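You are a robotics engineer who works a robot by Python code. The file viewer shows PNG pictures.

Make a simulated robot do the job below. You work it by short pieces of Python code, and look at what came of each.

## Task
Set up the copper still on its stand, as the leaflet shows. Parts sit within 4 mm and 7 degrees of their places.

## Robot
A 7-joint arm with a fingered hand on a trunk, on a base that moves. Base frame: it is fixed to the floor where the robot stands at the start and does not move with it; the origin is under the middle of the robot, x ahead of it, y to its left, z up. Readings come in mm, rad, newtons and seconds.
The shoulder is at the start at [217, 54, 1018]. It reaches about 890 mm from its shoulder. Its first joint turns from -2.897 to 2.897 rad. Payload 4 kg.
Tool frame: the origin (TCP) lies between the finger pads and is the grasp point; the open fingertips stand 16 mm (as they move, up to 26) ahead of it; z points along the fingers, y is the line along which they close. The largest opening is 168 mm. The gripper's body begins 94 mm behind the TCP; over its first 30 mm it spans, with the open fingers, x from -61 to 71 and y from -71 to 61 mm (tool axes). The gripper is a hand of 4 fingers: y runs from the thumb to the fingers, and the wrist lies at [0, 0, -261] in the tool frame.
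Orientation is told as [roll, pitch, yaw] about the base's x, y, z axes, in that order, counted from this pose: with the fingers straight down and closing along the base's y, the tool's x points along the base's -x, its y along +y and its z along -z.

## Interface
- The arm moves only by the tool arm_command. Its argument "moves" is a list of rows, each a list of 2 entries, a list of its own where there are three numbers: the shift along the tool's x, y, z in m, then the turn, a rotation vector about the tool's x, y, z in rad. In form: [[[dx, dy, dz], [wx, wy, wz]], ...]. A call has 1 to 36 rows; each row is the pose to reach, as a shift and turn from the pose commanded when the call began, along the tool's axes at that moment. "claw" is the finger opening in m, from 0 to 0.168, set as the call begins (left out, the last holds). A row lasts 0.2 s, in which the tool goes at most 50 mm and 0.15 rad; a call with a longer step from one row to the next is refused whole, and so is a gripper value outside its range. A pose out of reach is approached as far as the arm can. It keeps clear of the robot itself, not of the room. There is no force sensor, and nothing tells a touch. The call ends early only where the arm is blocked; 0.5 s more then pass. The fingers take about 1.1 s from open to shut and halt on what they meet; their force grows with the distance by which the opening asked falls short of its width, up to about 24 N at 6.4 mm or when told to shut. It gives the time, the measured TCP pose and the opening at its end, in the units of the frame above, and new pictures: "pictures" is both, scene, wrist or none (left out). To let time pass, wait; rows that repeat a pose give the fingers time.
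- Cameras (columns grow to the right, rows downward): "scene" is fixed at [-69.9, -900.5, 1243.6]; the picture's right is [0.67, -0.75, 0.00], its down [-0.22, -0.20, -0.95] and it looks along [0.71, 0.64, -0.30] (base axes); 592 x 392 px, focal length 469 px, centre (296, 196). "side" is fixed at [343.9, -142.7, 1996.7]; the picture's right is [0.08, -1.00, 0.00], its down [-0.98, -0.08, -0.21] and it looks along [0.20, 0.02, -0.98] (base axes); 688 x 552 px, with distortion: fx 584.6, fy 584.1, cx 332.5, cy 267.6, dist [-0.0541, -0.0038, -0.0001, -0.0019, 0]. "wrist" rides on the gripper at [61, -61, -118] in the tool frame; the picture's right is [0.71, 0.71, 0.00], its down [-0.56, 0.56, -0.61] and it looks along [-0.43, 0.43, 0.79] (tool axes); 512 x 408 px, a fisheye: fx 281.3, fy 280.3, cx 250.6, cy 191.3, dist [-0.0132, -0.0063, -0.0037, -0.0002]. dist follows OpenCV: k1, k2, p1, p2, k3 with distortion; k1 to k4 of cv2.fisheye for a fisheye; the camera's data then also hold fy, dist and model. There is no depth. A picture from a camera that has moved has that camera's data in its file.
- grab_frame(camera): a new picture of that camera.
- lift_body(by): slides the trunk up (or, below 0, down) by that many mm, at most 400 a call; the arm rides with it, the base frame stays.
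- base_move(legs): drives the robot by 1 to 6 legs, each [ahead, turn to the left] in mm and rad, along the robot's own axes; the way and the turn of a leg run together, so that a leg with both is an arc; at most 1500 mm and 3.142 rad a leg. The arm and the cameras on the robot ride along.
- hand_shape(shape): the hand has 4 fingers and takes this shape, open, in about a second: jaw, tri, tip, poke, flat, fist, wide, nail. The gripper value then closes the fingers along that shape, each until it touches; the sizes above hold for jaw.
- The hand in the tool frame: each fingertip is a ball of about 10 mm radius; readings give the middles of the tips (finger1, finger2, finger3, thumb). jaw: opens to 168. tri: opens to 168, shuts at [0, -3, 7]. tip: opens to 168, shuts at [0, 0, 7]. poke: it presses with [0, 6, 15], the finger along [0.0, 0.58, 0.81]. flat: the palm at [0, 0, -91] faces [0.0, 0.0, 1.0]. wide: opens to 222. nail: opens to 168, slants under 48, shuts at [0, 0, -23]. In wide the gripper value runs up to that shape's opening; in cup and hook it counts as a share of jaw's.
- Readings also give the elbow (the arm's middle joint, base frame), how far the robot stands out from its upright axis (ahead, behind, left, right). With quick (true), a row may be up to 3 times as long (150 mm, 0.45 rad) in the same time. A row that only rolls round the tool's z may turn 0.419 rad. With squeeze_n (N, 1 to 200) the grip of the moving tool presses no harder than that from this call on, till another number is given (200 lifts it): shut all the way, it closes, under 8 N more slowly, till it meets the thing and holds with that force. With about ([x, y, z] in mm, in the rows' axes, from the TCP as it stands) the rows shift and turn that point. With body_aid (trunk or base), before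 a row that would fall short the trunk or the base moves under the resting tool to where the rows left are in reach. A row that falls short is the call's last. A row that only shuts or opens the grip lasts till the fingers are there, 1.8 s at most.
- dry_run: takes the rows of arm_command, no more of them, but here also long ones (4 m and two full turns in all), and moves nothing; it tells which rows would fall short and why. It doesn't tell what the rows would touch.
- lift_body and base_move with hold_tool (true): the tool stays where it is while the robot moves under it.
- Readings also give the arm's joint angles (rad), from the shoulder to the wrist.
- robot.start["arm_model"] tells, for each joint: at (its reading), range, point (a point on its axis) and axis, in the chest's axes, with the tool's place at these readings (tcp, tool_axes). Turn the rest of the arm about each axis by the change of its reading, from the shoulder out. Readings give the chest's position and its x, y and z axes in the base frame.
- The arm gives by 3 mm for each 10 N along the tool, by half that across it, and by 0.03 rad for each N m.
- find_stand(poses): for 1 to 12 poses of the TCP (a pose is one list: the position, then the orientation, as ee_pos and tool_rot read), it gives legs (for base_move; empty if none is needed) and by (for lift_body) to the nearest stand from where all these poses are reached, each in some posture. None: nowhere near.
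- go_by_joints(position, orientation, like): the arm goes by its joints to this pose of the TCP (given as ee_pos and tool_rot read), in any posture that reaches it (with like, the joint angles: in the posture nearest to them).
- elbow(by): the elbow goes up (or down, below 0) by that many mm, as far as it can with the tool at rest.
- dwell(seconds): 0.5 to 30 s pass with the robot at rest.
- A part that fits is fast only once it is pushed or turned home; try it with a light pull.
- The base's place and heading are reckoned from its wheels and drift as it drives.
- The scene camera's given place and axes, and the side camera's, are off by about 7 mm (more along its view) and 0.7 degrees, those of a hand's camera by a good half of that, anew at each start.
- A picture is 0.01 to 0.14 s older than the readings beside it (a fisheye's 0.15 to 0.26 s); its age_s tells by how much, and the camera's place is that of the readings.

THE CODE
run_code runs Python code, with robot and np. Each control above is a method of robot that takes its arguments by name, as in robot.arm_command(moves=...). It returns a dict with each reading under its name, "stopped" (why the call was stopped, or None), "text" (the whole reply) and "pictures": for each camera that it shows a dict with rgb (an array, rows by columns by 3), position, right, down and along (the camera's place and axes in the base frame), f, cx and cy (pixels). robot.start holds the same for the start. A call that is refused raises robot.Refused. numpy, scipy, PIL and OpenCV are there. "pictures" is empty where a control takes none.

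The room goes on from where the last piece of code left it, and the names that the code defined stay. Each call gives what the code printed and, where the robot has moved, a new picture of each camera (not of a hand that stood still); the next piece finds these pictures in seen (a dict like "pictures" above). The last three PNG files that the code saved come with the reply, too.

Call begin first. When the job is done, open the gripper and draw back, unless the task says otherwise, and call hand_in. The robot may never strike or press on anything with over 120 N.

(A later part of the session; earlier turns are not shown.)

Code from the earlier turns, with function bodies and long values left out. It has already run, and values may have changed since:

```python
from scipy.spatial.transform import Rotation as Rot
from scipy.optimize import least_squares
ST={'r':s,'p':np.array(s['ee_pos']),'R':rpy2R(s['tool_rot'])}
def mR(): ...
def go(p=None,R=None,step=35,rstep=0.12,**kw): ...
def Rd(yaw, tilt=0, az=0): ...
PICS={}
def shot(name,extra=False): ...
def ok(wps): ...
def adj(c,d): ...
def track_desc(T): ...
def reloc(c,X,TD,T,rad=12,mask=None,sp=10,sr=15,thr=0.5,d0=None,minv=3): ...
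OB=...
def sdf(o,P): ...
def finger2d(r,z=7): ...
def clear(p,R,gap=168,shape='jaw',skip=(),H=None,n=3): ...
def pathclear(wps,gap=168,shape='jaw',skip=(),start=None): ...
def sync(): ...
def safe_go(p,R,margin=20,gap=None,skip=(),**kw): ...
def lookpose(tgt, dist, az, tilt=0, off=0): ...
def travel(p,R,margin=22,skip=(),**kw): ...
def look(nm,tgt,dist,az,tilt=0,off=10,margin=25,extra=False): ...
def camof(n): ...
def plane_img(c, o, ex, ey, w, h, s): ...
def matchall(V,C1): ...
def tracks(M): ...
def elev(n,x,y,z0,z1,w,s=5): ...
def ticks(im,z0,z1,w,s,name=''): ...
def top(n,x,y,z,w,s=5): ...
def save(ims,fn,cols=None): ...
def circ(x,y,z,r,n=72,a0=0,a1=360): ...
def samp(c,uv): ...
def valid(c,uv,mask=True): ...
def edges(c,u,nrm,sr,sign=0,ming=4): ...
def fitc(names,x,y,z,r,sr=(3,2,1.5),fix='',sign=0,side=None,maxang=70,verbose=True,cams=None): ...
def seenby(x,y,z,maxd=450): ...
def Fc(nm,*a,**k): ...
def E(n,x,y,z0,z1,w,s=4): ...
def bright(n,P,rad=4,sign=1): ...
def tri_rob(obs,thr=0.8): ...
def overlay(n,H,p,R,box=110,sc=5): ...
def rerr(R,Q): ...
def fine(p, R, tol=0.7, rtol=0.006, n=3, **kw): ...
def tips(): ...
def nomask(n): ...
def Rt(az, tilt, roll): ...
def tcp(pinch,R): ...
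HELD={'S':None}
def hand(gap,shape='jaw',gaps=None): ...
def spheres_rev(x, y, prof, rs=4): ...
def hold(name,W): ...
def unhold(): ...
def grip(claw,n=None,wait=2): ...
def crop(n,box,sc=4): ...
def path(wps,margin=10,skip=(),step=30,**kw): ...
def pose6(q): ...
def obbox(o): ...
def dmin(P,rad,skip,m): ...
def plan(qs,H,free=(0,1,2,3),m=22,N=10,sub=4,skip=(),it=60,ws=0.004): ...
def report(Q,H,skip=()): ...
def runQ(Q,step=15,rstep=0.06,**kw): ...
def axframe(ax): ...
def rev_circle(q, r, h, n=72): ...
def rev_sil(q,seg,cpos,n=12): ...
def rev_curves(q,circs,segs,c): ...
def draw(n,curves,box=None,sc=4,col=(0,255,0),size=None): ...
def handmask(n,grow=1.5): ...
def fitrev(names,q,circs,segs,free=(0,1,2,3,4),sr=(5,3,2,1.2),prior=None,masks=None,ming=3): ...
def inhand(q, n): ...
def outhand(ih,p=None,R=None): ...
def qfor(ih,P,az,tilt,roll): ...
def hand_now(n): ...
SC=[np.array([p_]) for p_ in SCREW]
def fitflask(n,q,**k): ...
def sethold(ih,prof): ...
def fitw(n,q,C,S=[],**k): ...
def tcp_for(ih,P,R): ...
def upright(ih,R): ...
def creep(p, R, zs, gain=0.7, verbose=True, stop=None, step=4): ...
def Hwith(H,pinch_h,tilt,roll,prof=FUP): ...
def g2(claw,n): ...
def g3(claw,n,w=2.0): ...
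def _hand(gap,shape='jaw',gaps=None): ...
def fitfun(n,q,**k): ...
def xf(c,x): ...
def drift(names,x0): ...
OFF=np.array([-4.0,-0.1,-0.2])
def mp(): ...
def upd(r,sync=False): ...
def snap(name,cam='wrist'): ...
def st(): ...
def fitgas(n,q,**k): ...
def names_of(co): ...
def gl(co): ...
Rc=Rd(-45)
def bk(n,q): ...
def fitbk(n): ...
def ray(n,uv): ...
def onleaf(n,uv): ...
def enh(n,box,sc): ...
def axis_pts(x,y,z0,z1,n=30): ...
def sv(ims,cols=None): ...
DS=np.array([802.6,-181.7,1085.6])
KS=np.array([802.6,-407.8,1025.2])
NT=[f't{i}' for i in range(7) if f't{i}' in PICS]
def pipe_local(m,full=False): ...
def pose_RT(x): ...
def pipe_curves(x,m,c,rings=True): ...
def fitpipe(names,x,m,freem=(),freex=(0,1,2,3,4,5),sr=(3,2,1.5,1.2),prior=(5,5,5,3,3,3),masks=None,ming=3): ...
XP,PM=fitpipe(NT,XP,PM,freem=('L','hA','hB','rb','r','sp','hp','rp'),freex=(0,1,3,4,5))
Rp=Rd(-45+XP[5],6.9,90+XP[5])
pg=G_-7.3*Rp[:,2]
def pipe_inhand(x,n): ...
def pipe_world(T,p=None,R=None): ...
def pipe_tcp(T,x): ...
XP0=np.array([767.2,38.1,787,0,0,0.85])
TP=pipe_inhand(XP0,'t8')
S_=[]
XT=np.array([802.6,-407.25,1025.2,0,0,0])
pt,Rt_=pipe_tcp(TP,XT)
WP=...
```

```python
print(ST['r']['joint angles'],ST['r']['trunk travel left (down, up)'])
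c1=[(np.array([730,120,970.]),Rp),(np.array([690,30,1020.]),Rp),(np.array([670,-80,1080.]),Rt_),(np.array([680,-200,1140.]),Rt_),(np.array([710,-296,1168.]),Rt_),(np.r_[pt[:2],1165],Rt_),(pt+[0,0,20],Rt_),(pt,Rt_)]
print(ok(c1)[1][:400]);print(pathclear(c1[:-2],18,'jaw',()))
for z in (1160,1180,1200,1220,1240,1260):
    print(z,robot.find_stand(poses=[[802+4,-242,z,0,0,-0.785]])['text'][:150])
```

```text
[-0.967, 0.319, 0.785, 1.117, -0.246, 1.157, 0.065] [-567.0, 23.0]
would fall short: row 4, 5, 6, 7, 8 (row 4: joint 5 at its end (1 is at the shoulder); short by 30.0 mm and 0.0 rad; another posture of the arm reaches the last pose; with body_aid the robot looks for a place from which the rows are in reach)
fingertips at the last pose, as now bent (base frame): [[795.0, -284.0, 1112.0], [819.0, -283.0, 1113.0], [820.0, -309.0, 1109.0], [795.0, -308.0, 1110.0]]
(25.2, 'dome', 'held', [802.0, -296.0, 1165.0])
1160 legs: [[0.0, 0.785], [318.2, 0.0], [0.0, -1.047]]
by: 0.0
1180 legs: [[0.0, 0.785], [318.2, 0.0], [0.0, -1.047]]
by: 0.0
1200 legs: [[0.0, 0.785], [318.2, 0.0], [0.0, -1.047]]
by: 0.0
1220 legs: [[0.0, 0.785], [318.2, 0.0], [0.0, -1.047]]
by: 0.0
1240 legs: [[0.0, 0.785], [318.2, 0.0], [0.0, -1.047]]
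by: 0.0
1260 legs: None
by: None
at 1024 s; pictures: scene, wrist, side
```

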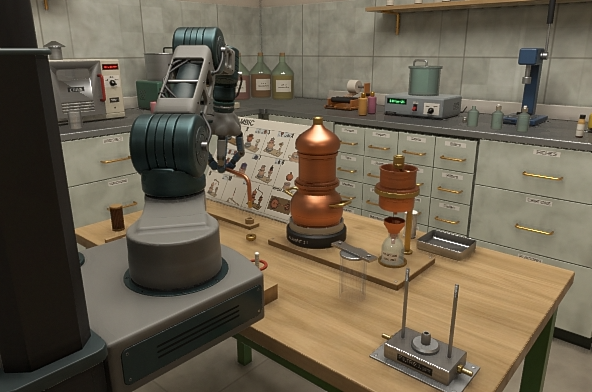

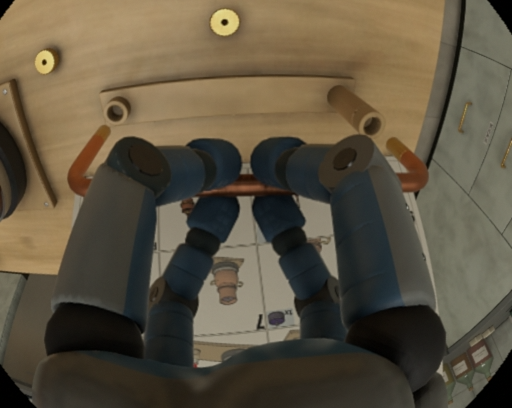

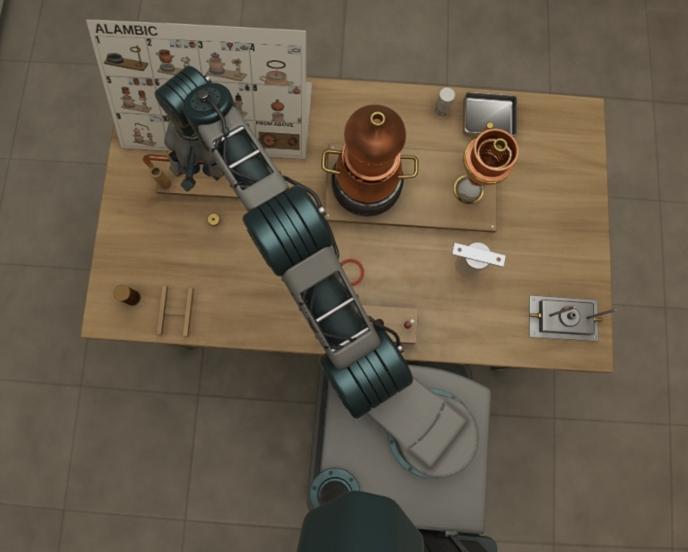

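```python
AM=robot.start['arm_model']
def fk(qj,r=None):
    r=r or ST['r'];Rk=np.eye(3);tk=np.zeros(3);pts=[]
    for a0,pnt,axs,qq in zip(AM['at'],AM['point'],AM['axis'],qj):
        pnt=np.array(pnt);pts.append(Rk@pnt+tk);Ri=Rot.from_rotvec(np.array(axs)/np.linalg.norm(axs)*(qq-a0)).as_matrix()
        tk=tk+Rk@(pnt-Ri@pnt);Rk=Rk@Ri
    CA=np.array(r['chest axes']).T;cp=np.array(r['chest position'])+OFF
    return CA@(Rk@np.array(AM['tcp'])+tk)+cp,CA@Rk@np.array(AM['tool_axes']).T,np.array(pts)@CA.T+cp
p_,R_,pts=fk(ST['r']['joint angles']);print(p_,mp(),rerr(R_,mR()),pts)
LIM=np.array(AM['range'])
def ik(p,R,j1,q0,dz=0):
    def res(v):
        a,b,_=fk(np.r_[j1,v]);return np.r_[a+[0,0,dz]-p,300*rerr(b,R)]
    o=least_squares(res,np.clip(q0,LIM[1:,0]+.01,LIM[1:,1]-.01),bounds=(LIM[1:,0],LIM[1:,1]));return np.r_[j1,o.x],np.linalg.norm(o.fun)
np.set_printoptions(precision=2,suppress=True)
for nm,R_ in (('tilted',Rt_),('vertical',Rc)):
    for dzp in (45,0):
        for j1 in (-1.2,-0.8,-0.4,0,0.4,0.8):
            print(nm,dzp,*ik(pt+[0,0,dzp],R_,j1,[-j1*1.1,0.3,1.1,0,1.8,-0.8]))
np.set_printoptions(precision=1,suppress=True)
```

```text
[766.3 147.7 925.7] [766.1 148.4 924.8] [ 0. -0. -0.] [[ 287.4 -326.8  923.2]
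 [ 383.  -191.1 1003.2]
 [ 383.  -191.1 1083. ]
 [ 552.3  -65.5 1243.1]
 [ 722.4   60.6 1208.2]
 [ 766.6  116.2 1184.6]
 [ 766.5  124.7 1115.1]]
tilted 45 [-1.2   1.47  0.74  0.38  0.25  2.01 -1.29] 30.047952408518835
tilted 45 [-0.8   1.02  0.51  0.72  0.31  1.96 -1.31] 4.3803800005891564e-13
tilted 45 [-0.4   0.47  0.26  1.1   0.48  1.83 -1.34] 2.3593374767241213e-13
tilted 45 [ 0.   -0.13  0.19  1.19  0.58  1.79 -1.23] 5.7603058940725225e-12
tilted 45 [ 0.4  -0.69  0.27  1.07  0.54  1.8  -1.03] 4.561524771898848e-11
tilted 45 [ 0.8  -1.16  0.54  0.67  0.34  1.91 -0.76] 9.532114421861912e-14
tilted 0 [-1.2   1.48  0.85  0.32  0.26  2.01 -1.32] 9.00896879148131
tilted 0 [-0.8   0.98  0.46  0.97  0.61  1.78 -1.57] 5.467757404258149e-12
tilted 0 [-0.4   0.39  0.3   1.19  0.99  1.71 -1.78] 8.5115311636554e-12
tilted 0 [ 0.   -0.22  0.27  1.23  1.2   1.7  -1.78] 1.0124826267010027e-10
tilted 0 [ 0.4  -0.77  0.34  1.13  1.1   1.7  -1.52] 4.0314575682717176e-13
tilted 0 [ 0.8  -1.22  0.5   0.9   0.71  1.74 -1.09] 3.6014269941172536e-13
vertical 45 [-1.2   1.46  0.76  0.33  0.    2.01 -1.05] 22.141965799115347
vertical 45 [-0.8   1.01  0.44  0.83  0.    1.87 -1.  ] 1.3516224748200736e-11
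vertical 45 [-0.4   0.48  0.2   1.17  0.    1.77 -0.88] 1.318288959575223e-13
vertical 45 [ 0.   -0.1   0.15  1.24  0.    1.75 -0.69] 1.3248175600387498e-13
vertical 45 [ 0.4  -0.67  0.26  1.09  0.    1.79 -0.52] 2.374918238293613e-13
vertical 45 [ 0.8  -1.17  0.6   0.57  0.    1.97 -0.42] 3.472543963492386e-13
vertical 0 [-1.2   1.46  0.87  0.26  0.    2.01 -1.05] 1.1922856073908192
vertical 0 [-0.8   1.01  0.36  1.12  0.    1.67 -1.  ] 3.581376567812843e-13
vertical 0 [-0.4   0.48  0.16  1.39  0.01  1.6  -0.88] 1.7663493431084728e-13
vertical 0 [ 0.   -0.11  0.11  1.45  0.01  1.58 -0.7 ] 2.615289341070595e-13
vertical 0 [ 0.4  -0.67  0.21  1.32  0.    1.61 -0.53] 2.8294750080630324e-11
vertical 0 [ 0.8  -1.17  0.46  0.96  0.    1.72 -0.42] 4.507329970852762e-13
at 1024 s; pictures: none, as the robot has not moved
```

```python
np.set_printoptions(precision=2,suppress=True)
def pipe_grip(x,beta,sg=111.):
    Rm_,t_=pose_RT(x);sl=np.arctan2(PM['hB']-PM['hA'],PM['L'])
    G=Rm_@np.array([0,sg,PM['hA']+sg*np.tan(sl)])+t_;d=Rm_@np.array([0,np.cos(sl),np.sin(sl)])
    R=Rot.from_rotvec(-d*np.radians(beta)).as_matrix()@Rm_@Rd(-45,np.degrees(sl),90)
    return G-7.3*R[:,2],R
for beta in (20,28):
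    p_,R_=pipe_grip(XT,beta);print(beta,p_,R_[:,2])
    for dzp in (50,0):
        for j1 in (-1.2,-0.8,-0.4,0):
            print(' ',dzp,*ik(p_+[0,0,dzp],R_,j1,[-j1*1.1,0.3,1.1,0,1.2,-0.8]))
    p_,R_=pipe_grip(XP0,beta)
    for j1 in (-1.6,-1.2,-0.8): print('  pick',*ik(p_,R_,j1,[0.5,0.6,1.3,0,0.8,-0.2]))
np.set_printoptions(precision=1,suppress=True)
```

```text
20 [ 800.1  -297.07 1118.42] [ 0.34  0.11 -0.93]
  50 [-1.2   1.77  0.41  0.96 -1.22  1.27 -0.08] 26.524462485790036
  50 [-0.8   1.39  0.28  1.07 -1.47  1.28  0.14] 6.243991459786662
  50 [-0.4   0.86 -0.03  1.48 -1.07  1.28 -0.15] 3.7070787933511124e-13
  50 [ 0.    0.16 -0.18  1.65 -0.66  1.29 -0.26] 5.723288197003257e-13
  0 [-1.2   1.76  0.46  1.02 -1.12  1.25 -0.2 ] 2.9332693548357e-13
  0 [-0.8   1.31  0.08  1.55 -0.74  1.16 -0.56] 6.671245240040441e-14
  0 [-0.4   0.77 -0.14  1.79 -0.59  1.14 -0.57] 2.3420929793801475e-13
  0 [ 0.    0.08 -0.24  1.88 -0.35  1.14 -0.51] 3.684252057672682e-13
  pick [-1.6   0.95  0.81  1.29  0.14  0.68 -0.25] 8.166444633436471e-13
  pick [-1.2   0.43  0.65  1.58  0.18  0.57 -0.14] 1.4901980046468594e-11
  pick [-0.8  -0.13  0.62  1.64  0.24  0.56 -0.02] 3.4200101087592386e-12
28 [ 799.17 -297.02 1118.01] [ 0.47  0.11 -0.88]
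  50 [-1.2   1.82  0.36  1.01 -1.2   1.17 -0.15] 4.879496020201212e-13
  50 [-0.8   1.39 -0.    1.51 -0.91  1.11 -0.43] 6.448778001894728e-13
  50 [-0.4   0.86 -0.23  1.75 -0.76  1.11 -0.46] 1.9665183638692875e-12
  50 [ 0.    0.1  -0.35  1.85 -0.38  1.13 -0.48] 3.523145138495958e-13
  0 [-1.2   1.76  0.2   1.45 -0.7   1.01 -0.64] 4.1660830254378865e-13
  0 [-0.8   1.34 -0.07  1.77 -0.64  0.97 -0.7 ] 5.204089253403375e-12
  0 [-0.4   0.8  -0.28  1.97 -0.52  0.97 -0.66] 3.013270890164826e-12
  0 [ 0.    0.05 -0.38  2.05 -0.24  0.97 -0.58] 9.903153061510255e-14
  pick [-1.6   0.88  0.74  1.48  0.24  0.45 -0.22] 3.3625451046525e-13
  pick [-1.2   0.35  0.61  1.71  0.3   0.37 -0.1 ] 2.0162585184349218e-13
  pick [-0.8  -0.22  0.6   1.75  0.37  0.4   0.03] 2.7188166169409006e-13
at 1024 s; pictures: none, as the robot has not moved
```

```python
c1=[(np.array([745,130,965.]),Rp),(np.array([715,70,1000.]),Rc),(np.array([680,-50,1070.]),Rc),(np.array([680,-200,1140.]),Rc),(np.array([720,-296,1178.]),Rc),(np.r_[pt[:2],1178],Rc),(np.r_[pt[:2],1172],Rt_),(pt+[0,0,35],Rt_),(pt+[0,0,15],Rt_),(pt,Rt_),(pt-[0,0,6],Rt_)]
print(ok(c1)[1][:400]);print(pathclear(c1[:-4],18,'jaw',()))
```

```text
every row is in reach
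fingertips at the last pose, as now bent (base frame): [[795.0, -284.0, 1106.0], [819.0, -283.0, 1106.0], [820.0, -309.0, 1103.0], [795.0, -307.0, 1104.0]]
(25.0, 'dome', 'held', [790.0, -296.0, 1178.0])
at 1024 s; pictures: scene, wrist, side
```

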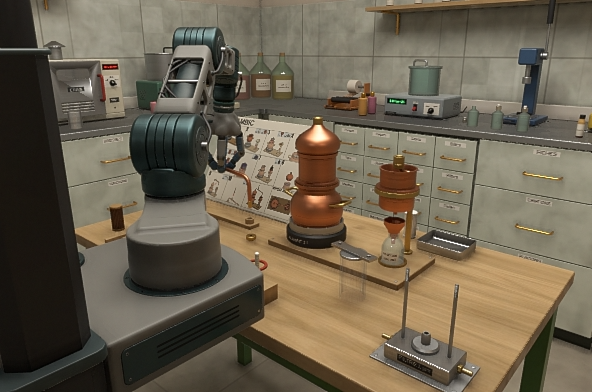

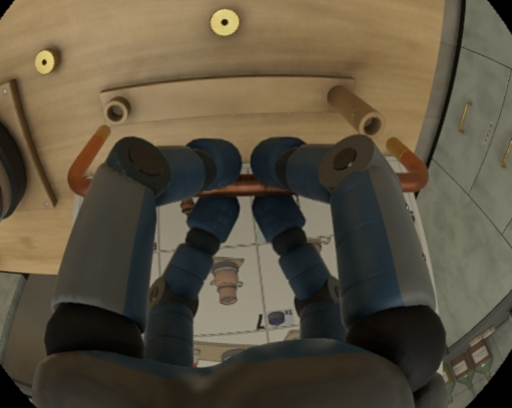

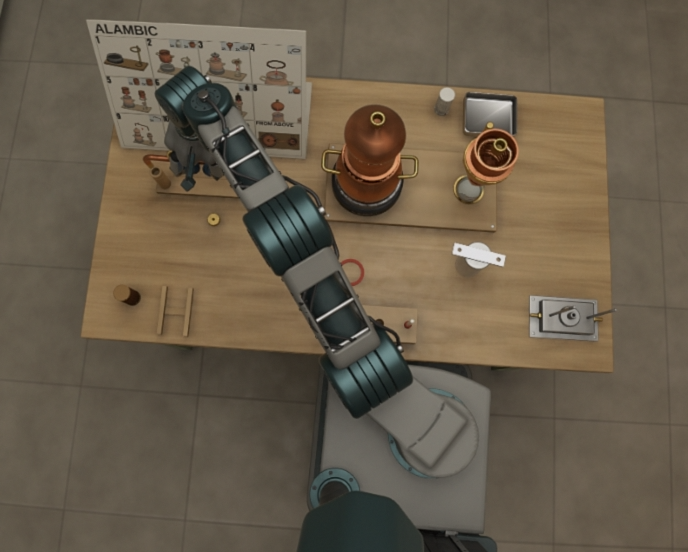

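```python
for p_,R_ in c1[:7]:
    r=go(p_,R_,step=14,rstep=0.04)
    print(mp(),ST['r']['joint angles'],ST['r']['stopped'])
    if ST['r']['stopped']: break
shot('u4',True)
SC=[circ(*DS,9.4),circ(*DS,11.8),circ(*KS,9.4),circ(*KS,11.8)]
xw=pipe_world(TP);print(xw,tips())
sv([draw('u4',SC+pipe_curves(xw,PM,camof('u4')),(30,80,480,230),4),draw('u4_scene',SC+pipe_curves(xw,PM,camof('u4_scene')),(280,65,440,170),10)],1)
```

```text
[744.7 130.3 964.1] [-0.986, 0.353, 0.625, 1.251, -0.265, 1.185, 0.07] None
[714.5  73.  997. ] [-1.019, 0.361, 0.428, 1.435, -0.009, 1.279, -0.134] None
[ 681.6  -51.1 1069.8] [-0.965, 0.525, 0.021, 1.724, -0.016, 1.396, -0.344] None
[ 678.8 -201.  1138.9] [-0.719, 0.634, -0.199, 1.714, 0.038, 1.628, -0.754] None
[ 722.1 -297.4 1178.6] [-0.466, 0.609, -0.075, 1.443, 0.01, 1.775, -0.953] None
[ 802.1 -296.5 1173.8] [-0.391, 0.469, 0.227, 1.089, 0.005, 1.826, -0.885] None
[ 801.7 -297.9 1170.2] [-0.361, 0.421, 0.251, 1.079, 0.45, 1.847, -1.297] None
[ 803.  -409.6 1077.    -0.3   -0.     0.1] [[ 16.7   0.1   5.8]
 [ -0.5  18.3   6.3]
 [-17.5  -0.5   5.9]
 [  1.1 -15.2   5.4]]
at 1038 s; pictures: scene, wrist, side, p108.png
```

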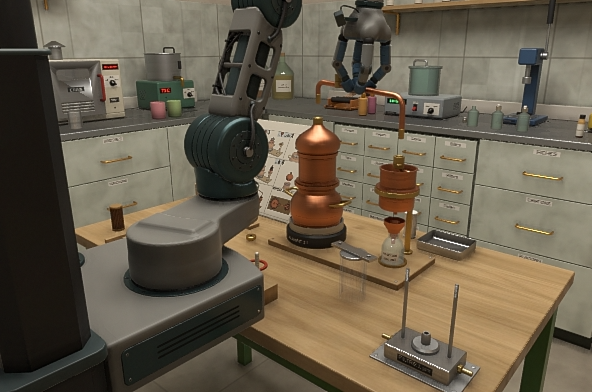

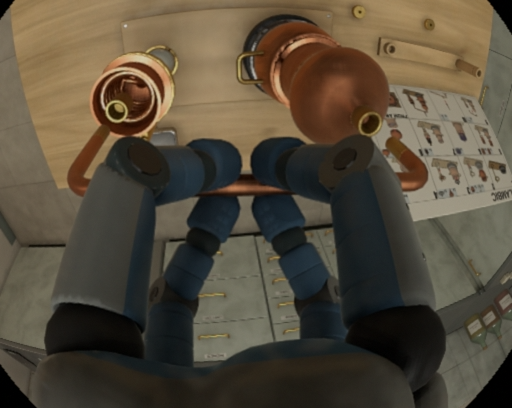

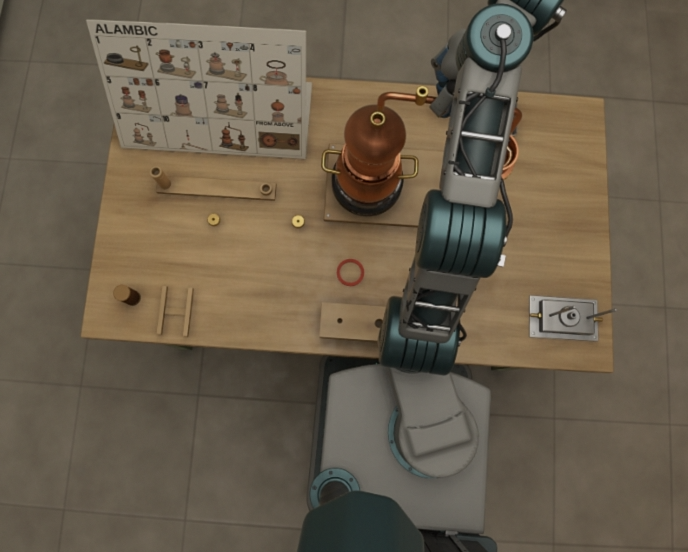

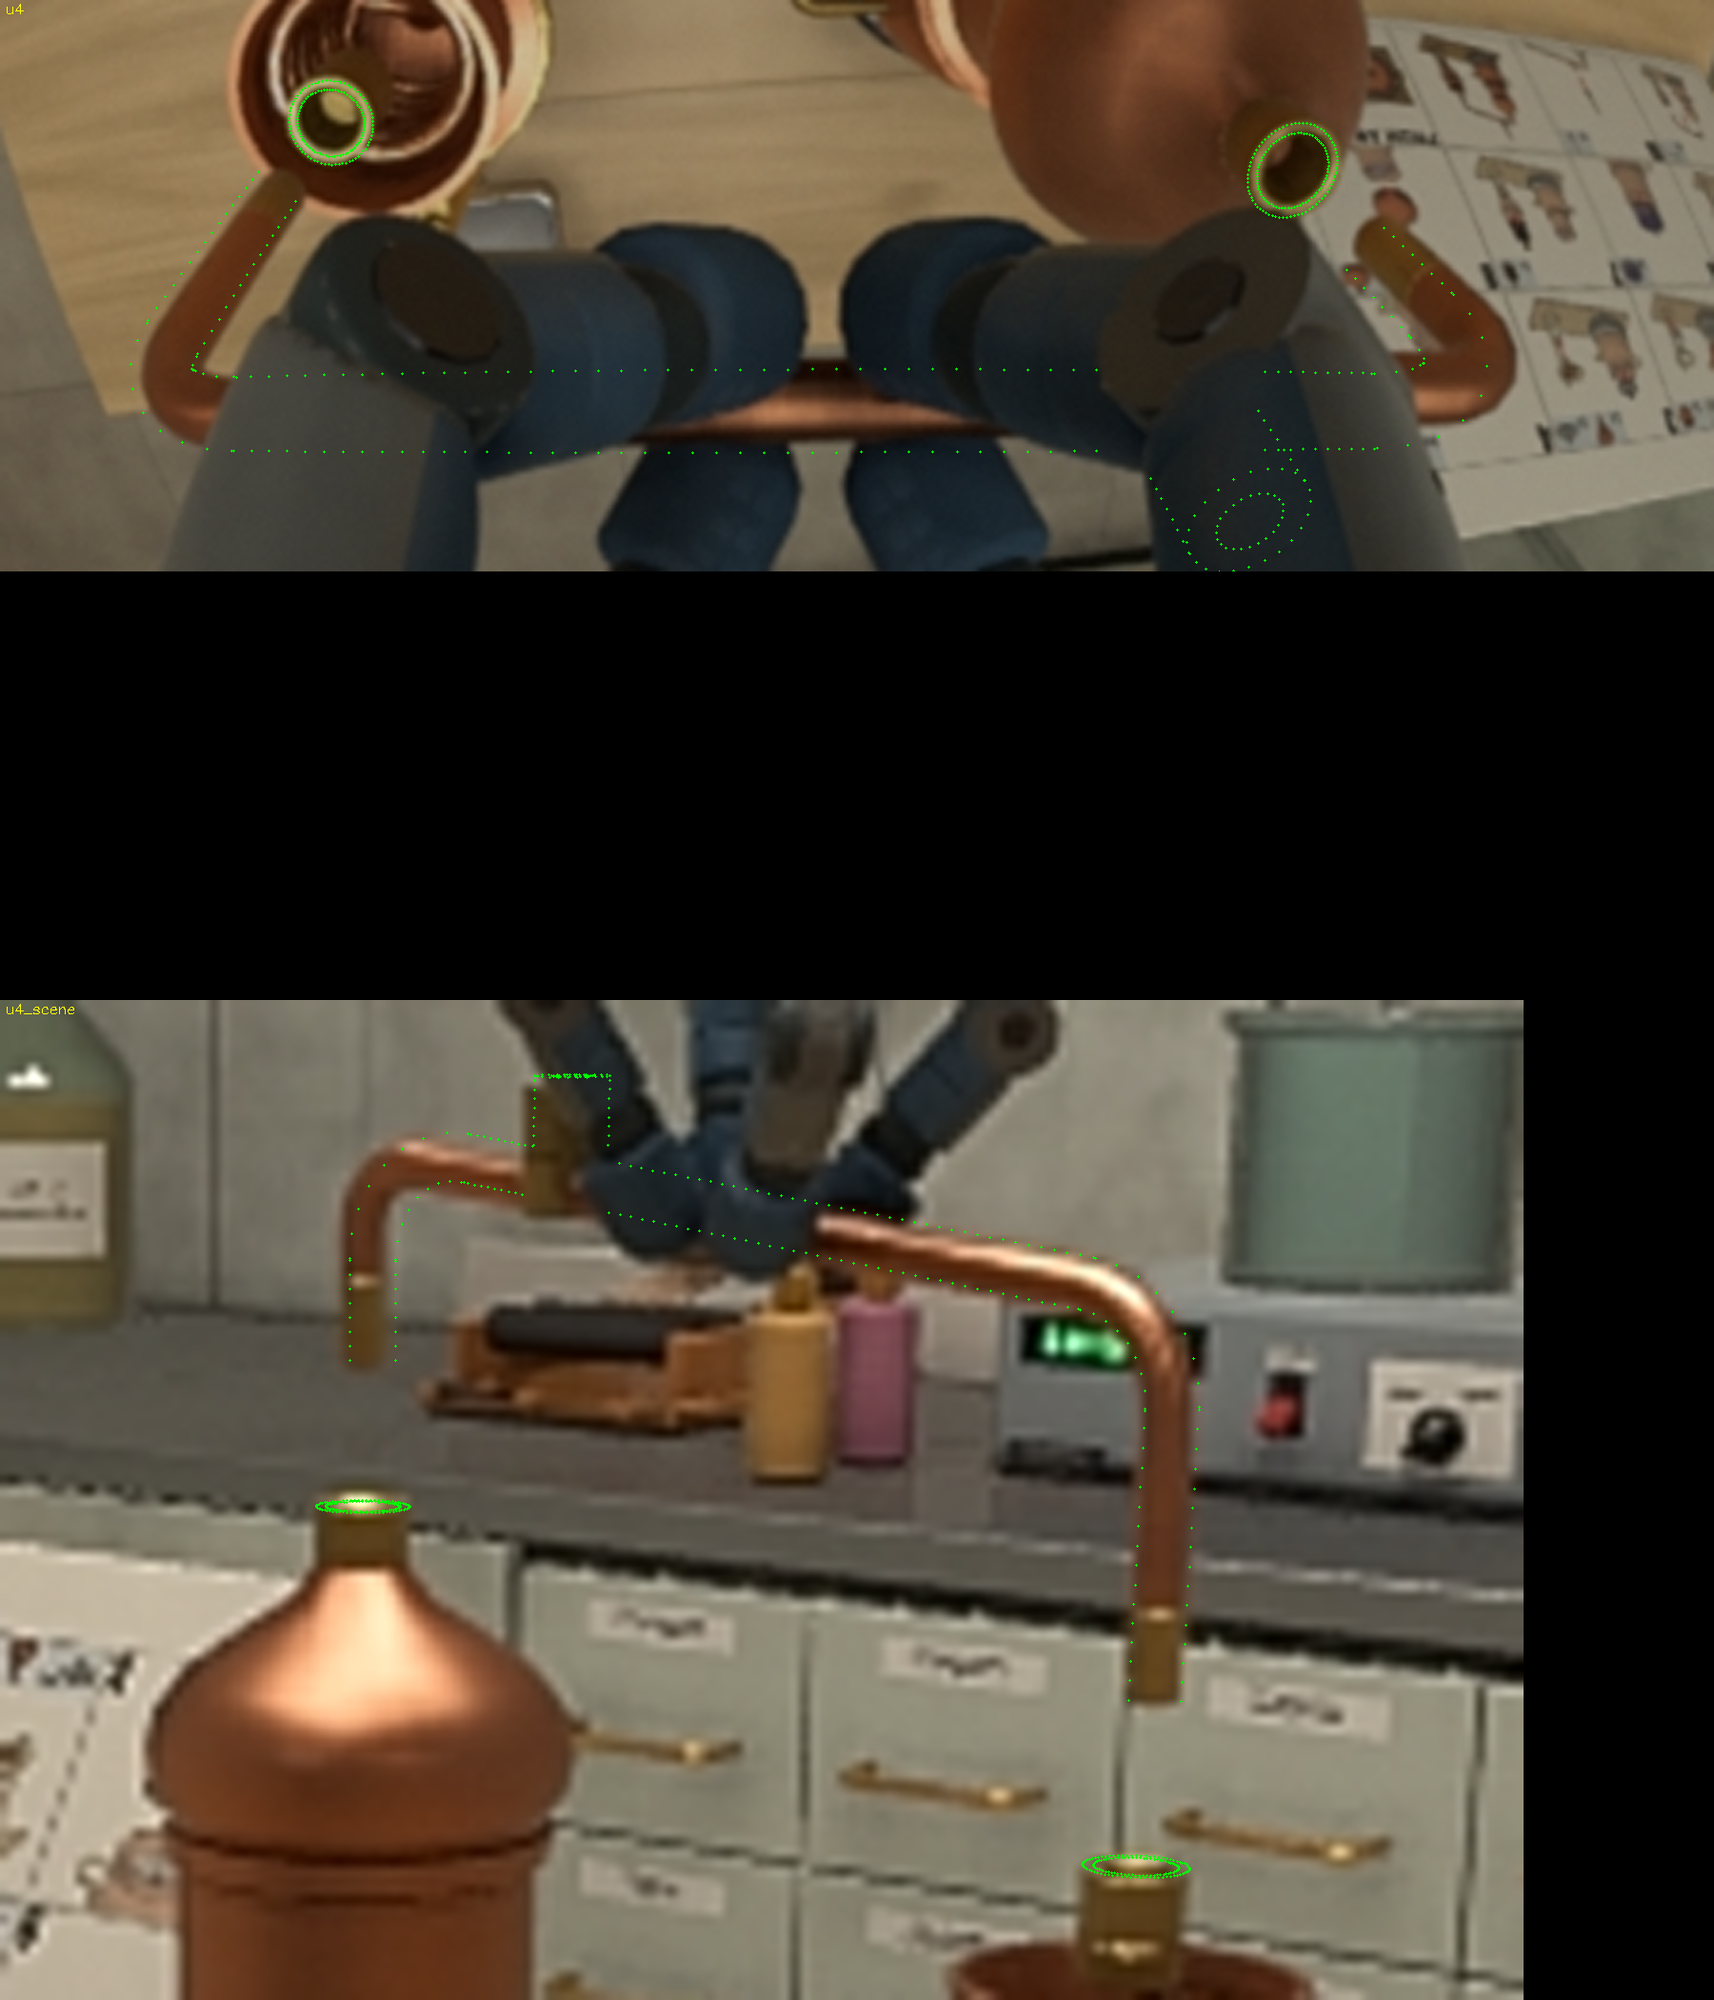

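```python
PM.update(rbB=20.)
def pipe_local(m,full=False):
    A=np.array([0,0,m['hA']]);B=np.array([0,m['L'],m['hB']]);d=(B-A)/np.linalg.norm(B-A);up_=np.array([0,0,1.])
    def bend(c,t0,t1,rb):
        ang=np.arccos(t0@t1);k=rb*np.tan(ang/2);n_=t1-t0*(t0@t1);n_/=np.linalg.norm(n_);o=c-t0*k+n_*rb
        a=np.linspace(0,ang,9)[:,None];return o-n_*rb*np.cos(a)+t0*rb*np.sin(a)
    b1=bend(A,up_,d,m['rb']);b2=bend(B,d,-up_,m['rbB'])
    pp=A+d*m['sp']/d[1]
    return [(np.linspace([0,0,m['eA']],b1[0],20),m['r']),(b1,m['r']),(np.linspace(b1[-1],pp-d*13,40),m['r']),(np.linspace(pp+d*13,b2[0],10),m['r']),(b2,m['r']),(np.linspace(b2[-1],[0,m['L'],m['eB']],12),m['r']),
       (np.linspace(pp+[0,0,8],[0,m['sp'],m['hp']-1],8),m['rp'])]
PMh=dict(PM,eA=2.,eB=63.)
x_,PMh=fitpipe(NT+['t8'],XP0,PMh,freem=('L','hA','hB','rb','rbB','r','sp','hp'),freex=(0,1,3,4,5))
PM=dict(PMh,eA=-14.,eB=46.5);XP0=x_
TP=pipe_inhand(XP0,'t8')
def fit_held(n):
    c=PICS[n];x0=pipe_world(TP,c['tp'],c['tR']);print('pred',x0)
    ns=[n,n+'_scene'];return fitpipe(ns,x0,PM,masks={m:handmask(m,1) for m in ns},prior=(3,3,3,2,2,2),sr=(2.5,2,1.5,1.2))[0]
def ends(x):
    Rm_,t_=pose_RT(x);return Rm_@np.array([0,0,PM['eA']])+t_,Rm_@np.array([0,PM['L'],PM['eB']])+t_
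xf_=fit_held('u4');a_,b_=ends(xf_);print('A-KS',a_-KS,'B-DS',b_-DS)
sv([draw('u4',SC+pipe_curves(xf_,PM,camof('u4')),(50,90,450,210),4),draw('u4_scene',SC+pipe_curves(xf_,PM,camof('u4_scene')),(300,70,420,160),10)],1)
```

```text
pipe [767.   38.4 787.    0.2   0.1   1. ] {'L': 224.5, 'hA': 72.8, 'hB': 98.9, 'rb': 27.0, 'rbB': 15.4, 'r': 5.7, 'sp': 164.9, 'hp': 115.9} n 1344 med 0.38
pred [ 802.8 -409.3 1076.9   -0.1    0.1    0.3]
pipe [ 804.2 -408.3 1076.2   -0.5    0.2    1.3] {} n 288 med 0.25
A-KS [ 1.6 -0.6 37. ] B-DS [-3.3 -1.8 35.3]
at 1038 s; pictures: p109.png
```

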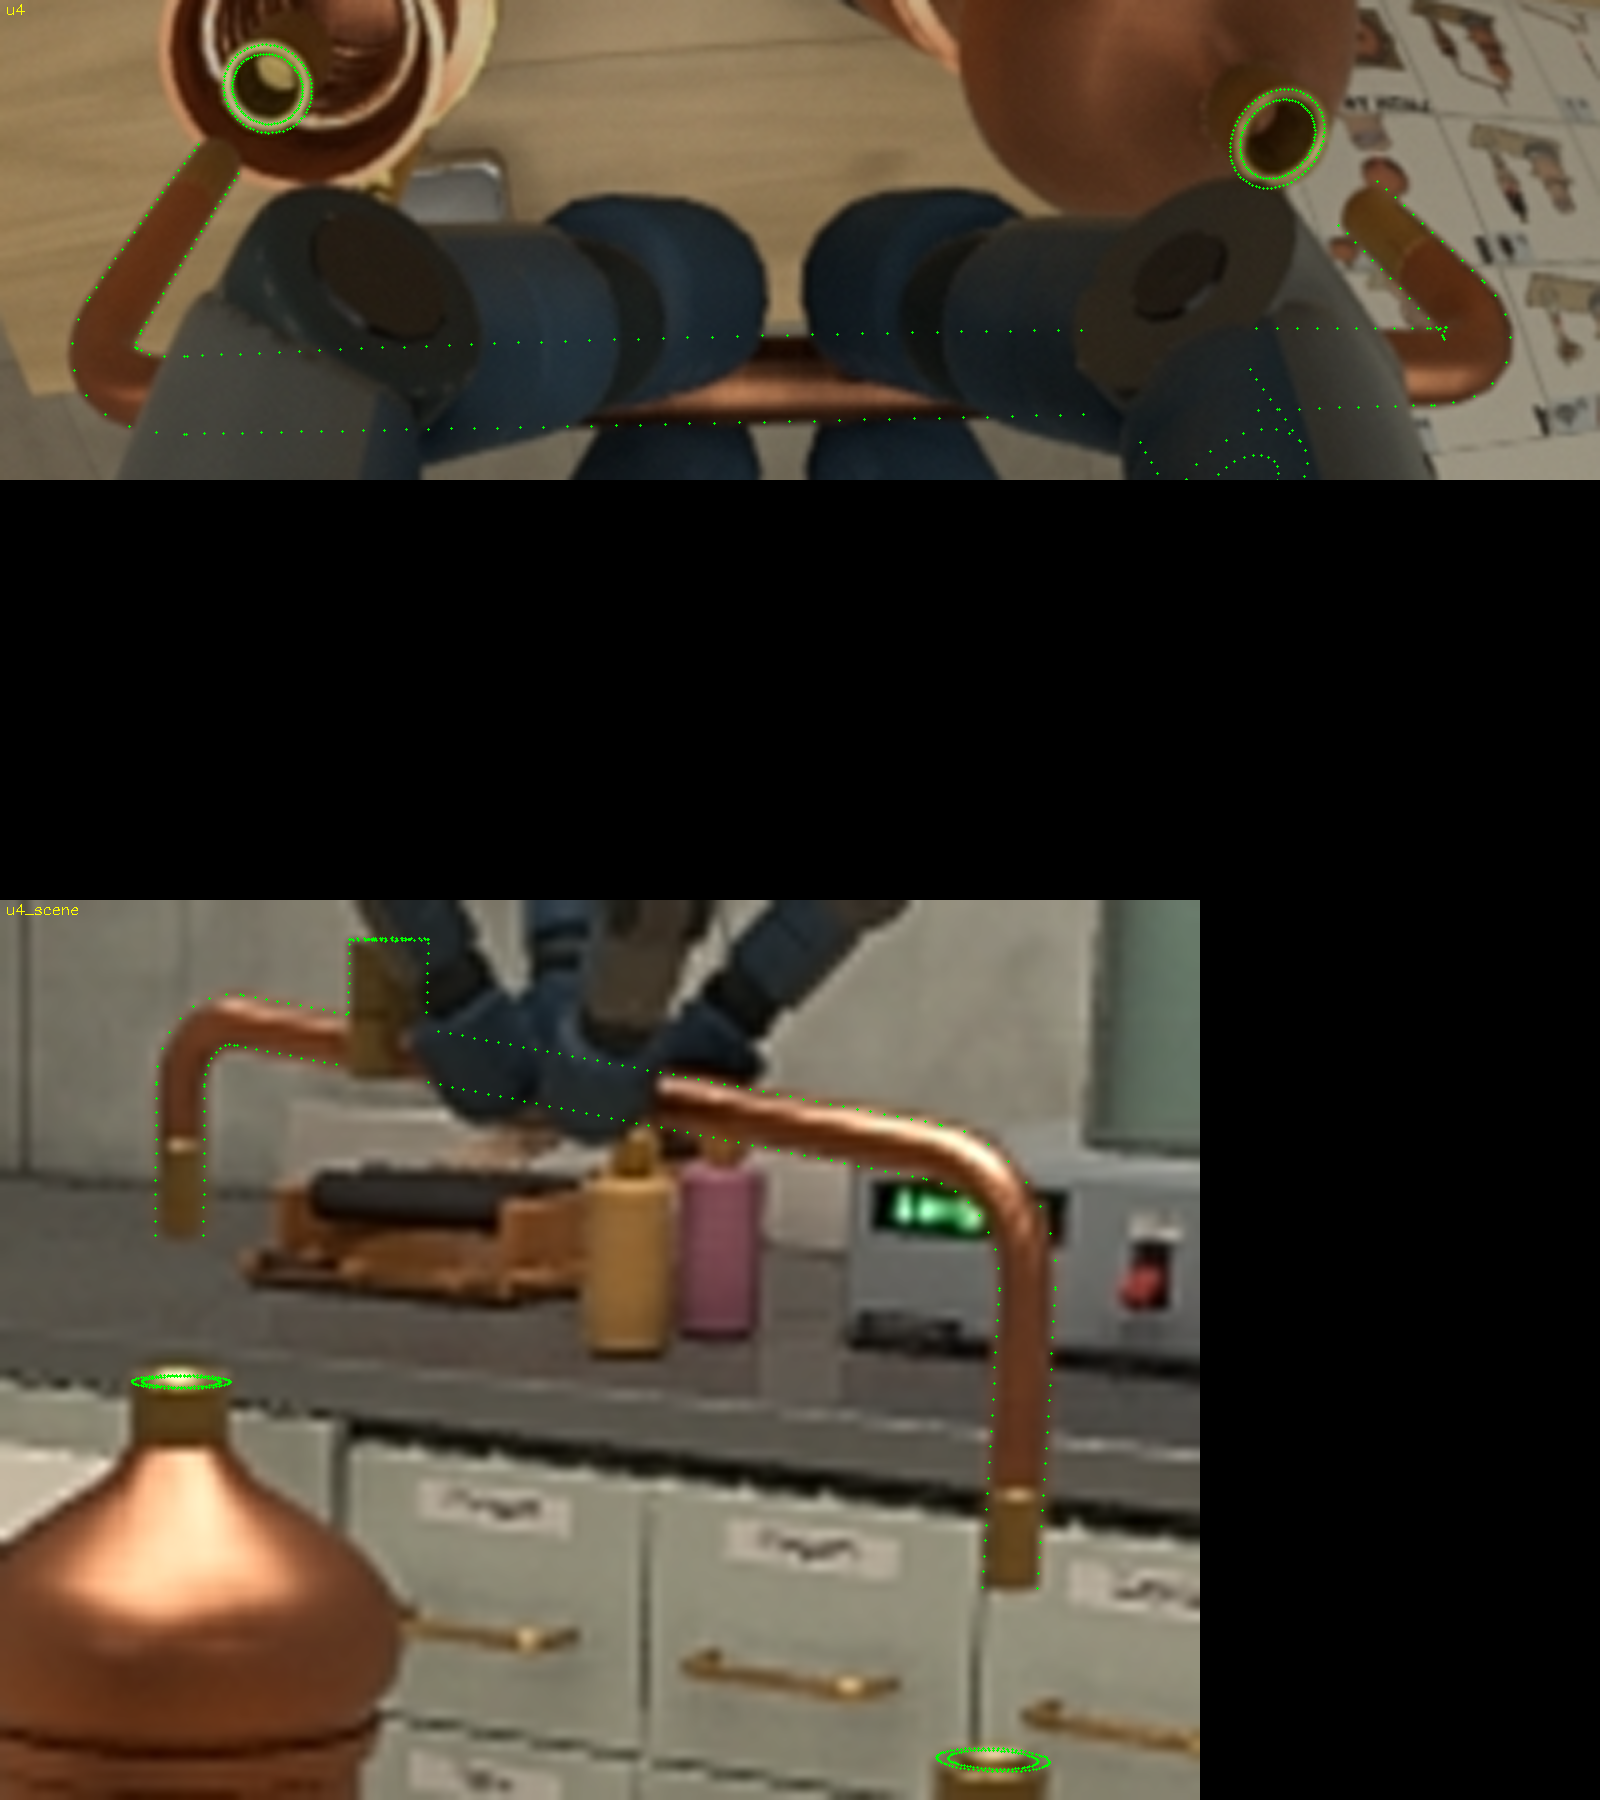

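```python
TP=pipe_inhand(xf_,'u4')
XT=np.array([802.6,-407.0,1025.2,0,0,0])
pt,Rt_=pipe_tcp(TP,XT);print(pt)
def servo(x_now,dz):
    # move the commanded pose by the pipe's measured error, keeping the pipe dz over its place
    Rm_,t_=pose_RT(x_now);Rg,tg_=pose_RT(XT);dR=Rg@Rm_.T
    go(dR@(ST['p']-t_)+tg_+[0,0,dz],dR@ST['R'],step=6,rstep=0.02)
servo(xf_,36)
shot('u5',True);x5=fit_held('u5');a_,b_=ends(x5);print('A-KS',a_-KS,'B-DS',b_-DS,ST['r']['joint angles'])
servo(x5,22)
shot('u6',True);x6=fit_held('u6');a_,b_=ends(x6);print('A-KS',a_-KS,'B-DS',b_-DS,ST['r']['joint angles'])
sv([draw('u6',SC+pipe_curves(x6,PM,camof('u6')),(50,90,450,210),4),crop('u6_scene',(300,85,420,175),10)],1)
```

```text
[ 802.1 -297.4 1119.9]
pred [ 803.  -405.2 1060.     0.4    0.1   -0.1]
pipe [ 803.9 -406.5 1061.    -0.4   -0.4   -0.1] {} n 279 med 0.18
A-KS [ 1.4  1.2 21.8] B-DS [ 1.4  0.1 20.2] [-0.387, 0.438, 0.26, 1.121, 0.581, 1.805, -1.398]
pred [ 803.4 -405.3 1047.4    0.7    0.5   -0.1]
pipe [ 803.2 -406.9 1049.5    0.1    0.2   -0.2] {} n 267 med 0.22
A-KS [ 0.6  1.  10.3] B-DS [ 1.6 -0.8 10.9] [-0.407, 0.459, 0.276, 1.14, 0.679, 1.785, -1.499]
at 1041 s; pictures: scene, wrist, side, p110.png
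```

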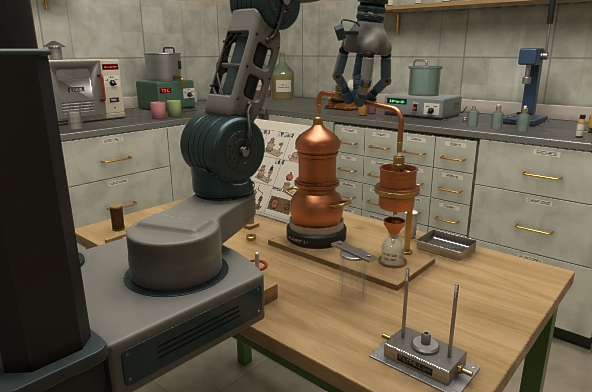

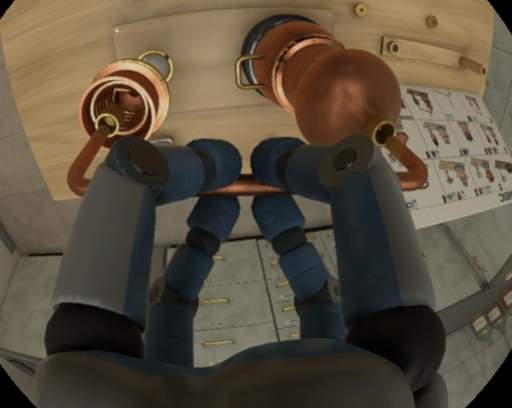

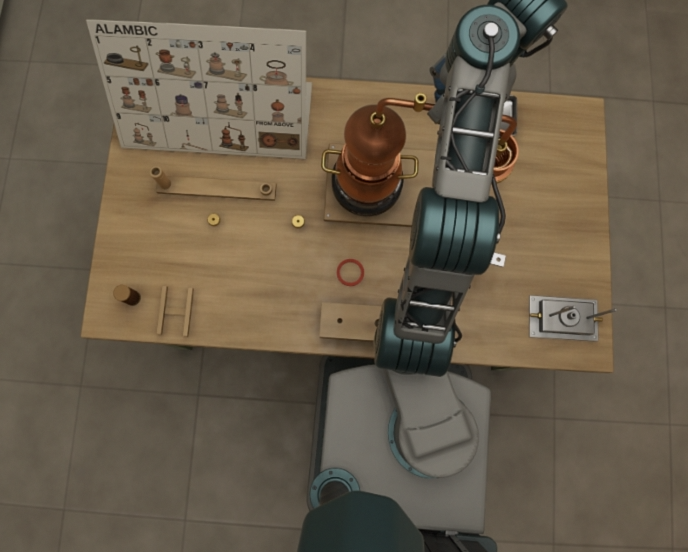

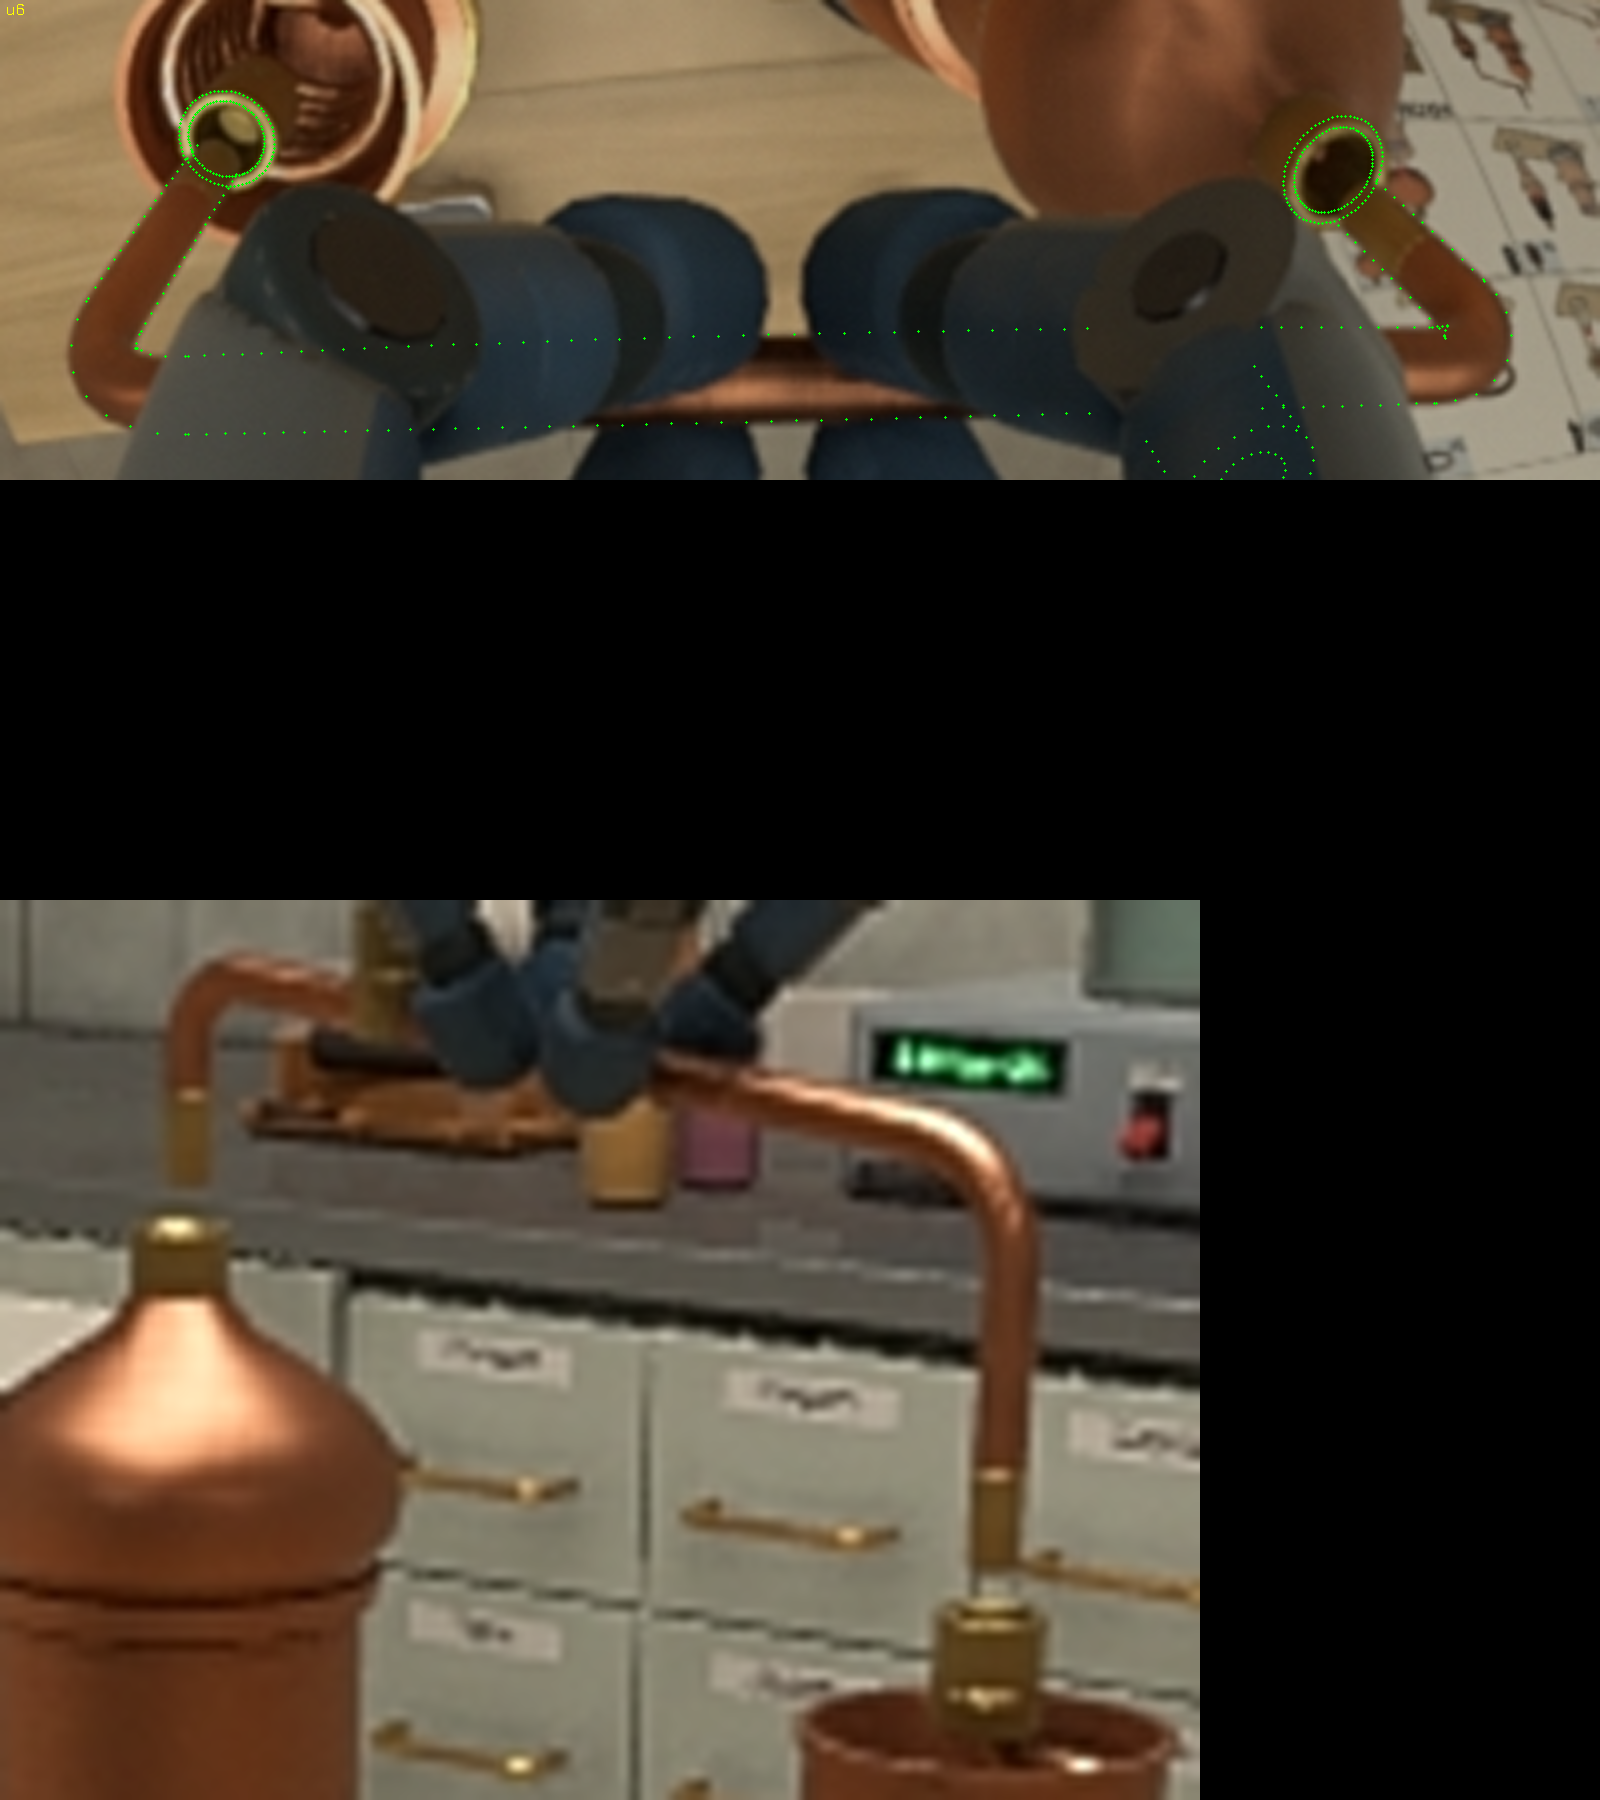

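```python
def step_pipe(x_now,dz_step,g=0.6):
    a_,b_=ends(x_now);e=((a_-KS)+(b_-DS))[:2]/2
    go(ST['p']+np.r_[-g*e,dz_step],ST['R'],step=3)
x_=x6
for i,d_ in enumerate((-7,-6,-5)):
    step_pipe(x_,d_);n=f'u{7+i}';shot(n,True)
    x_=fit_held(n);a_,b_=ends(x_);print('A-KS',a_-KS,'B-DS',b_-DS,'lag',mp()[2]-ST['p'][2],ST['r']['joint angles'])
    if max(np.linalg.norm((a_-KS)[:2]),np.linalg.norm((b_-DS)[:2]))>3 or abs(x_[3])>1.2: break
sv([crop(n,(50,90,450,210),4),crop(n+'_scene',(300,85,420,175),10)],1)
```

```text
pred [ 800.3 -405.  1040.     0.7    0.5   -0.1]
pipe [ 800.9 -407.4 1041.3    0.3    0.2   -0.1] {} n 266 med 0.18
A-KS [-1.8  0.5  2.1] B-DS [-1.3 -1.4  3.3] lag -1.991856528697781 [-0.429, 0.48, 0.283, 1.155, 0.752, 1.768, -1.573]
pred [ 802.7 -404.3 1034.3    0.8    0.5   -0.1]
pipe [ 802.1 -406.5 1035.     0.1    0.6    0.1] {} n 267 med 0.20
A-KS [-0.6  1.3 -4.2] B-DS [-0.3 -0.4 -3.6] lag -1.5918565286979174 [-0.449, 0.497, 0.302, 1.152, 0.81, 1.756, -1.628]
pred [ 801.5 -404.6 1029.     0.8    0.5   -0.1]
pipe [ 802.1 -407.  1030.5    0.1    0.6    0.1] {} n 266 med 0.19
A-KS [-0.7  0.8 -8.7] B-DS [-0.4 -0.9 -8.4] lag -1.891856528697872 [-0.464, 0.513, 0.316, 1.148, 0.855, 1.749, -1.676]
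at 1046 s; pictures: scene, wrist, side, p111.png
```

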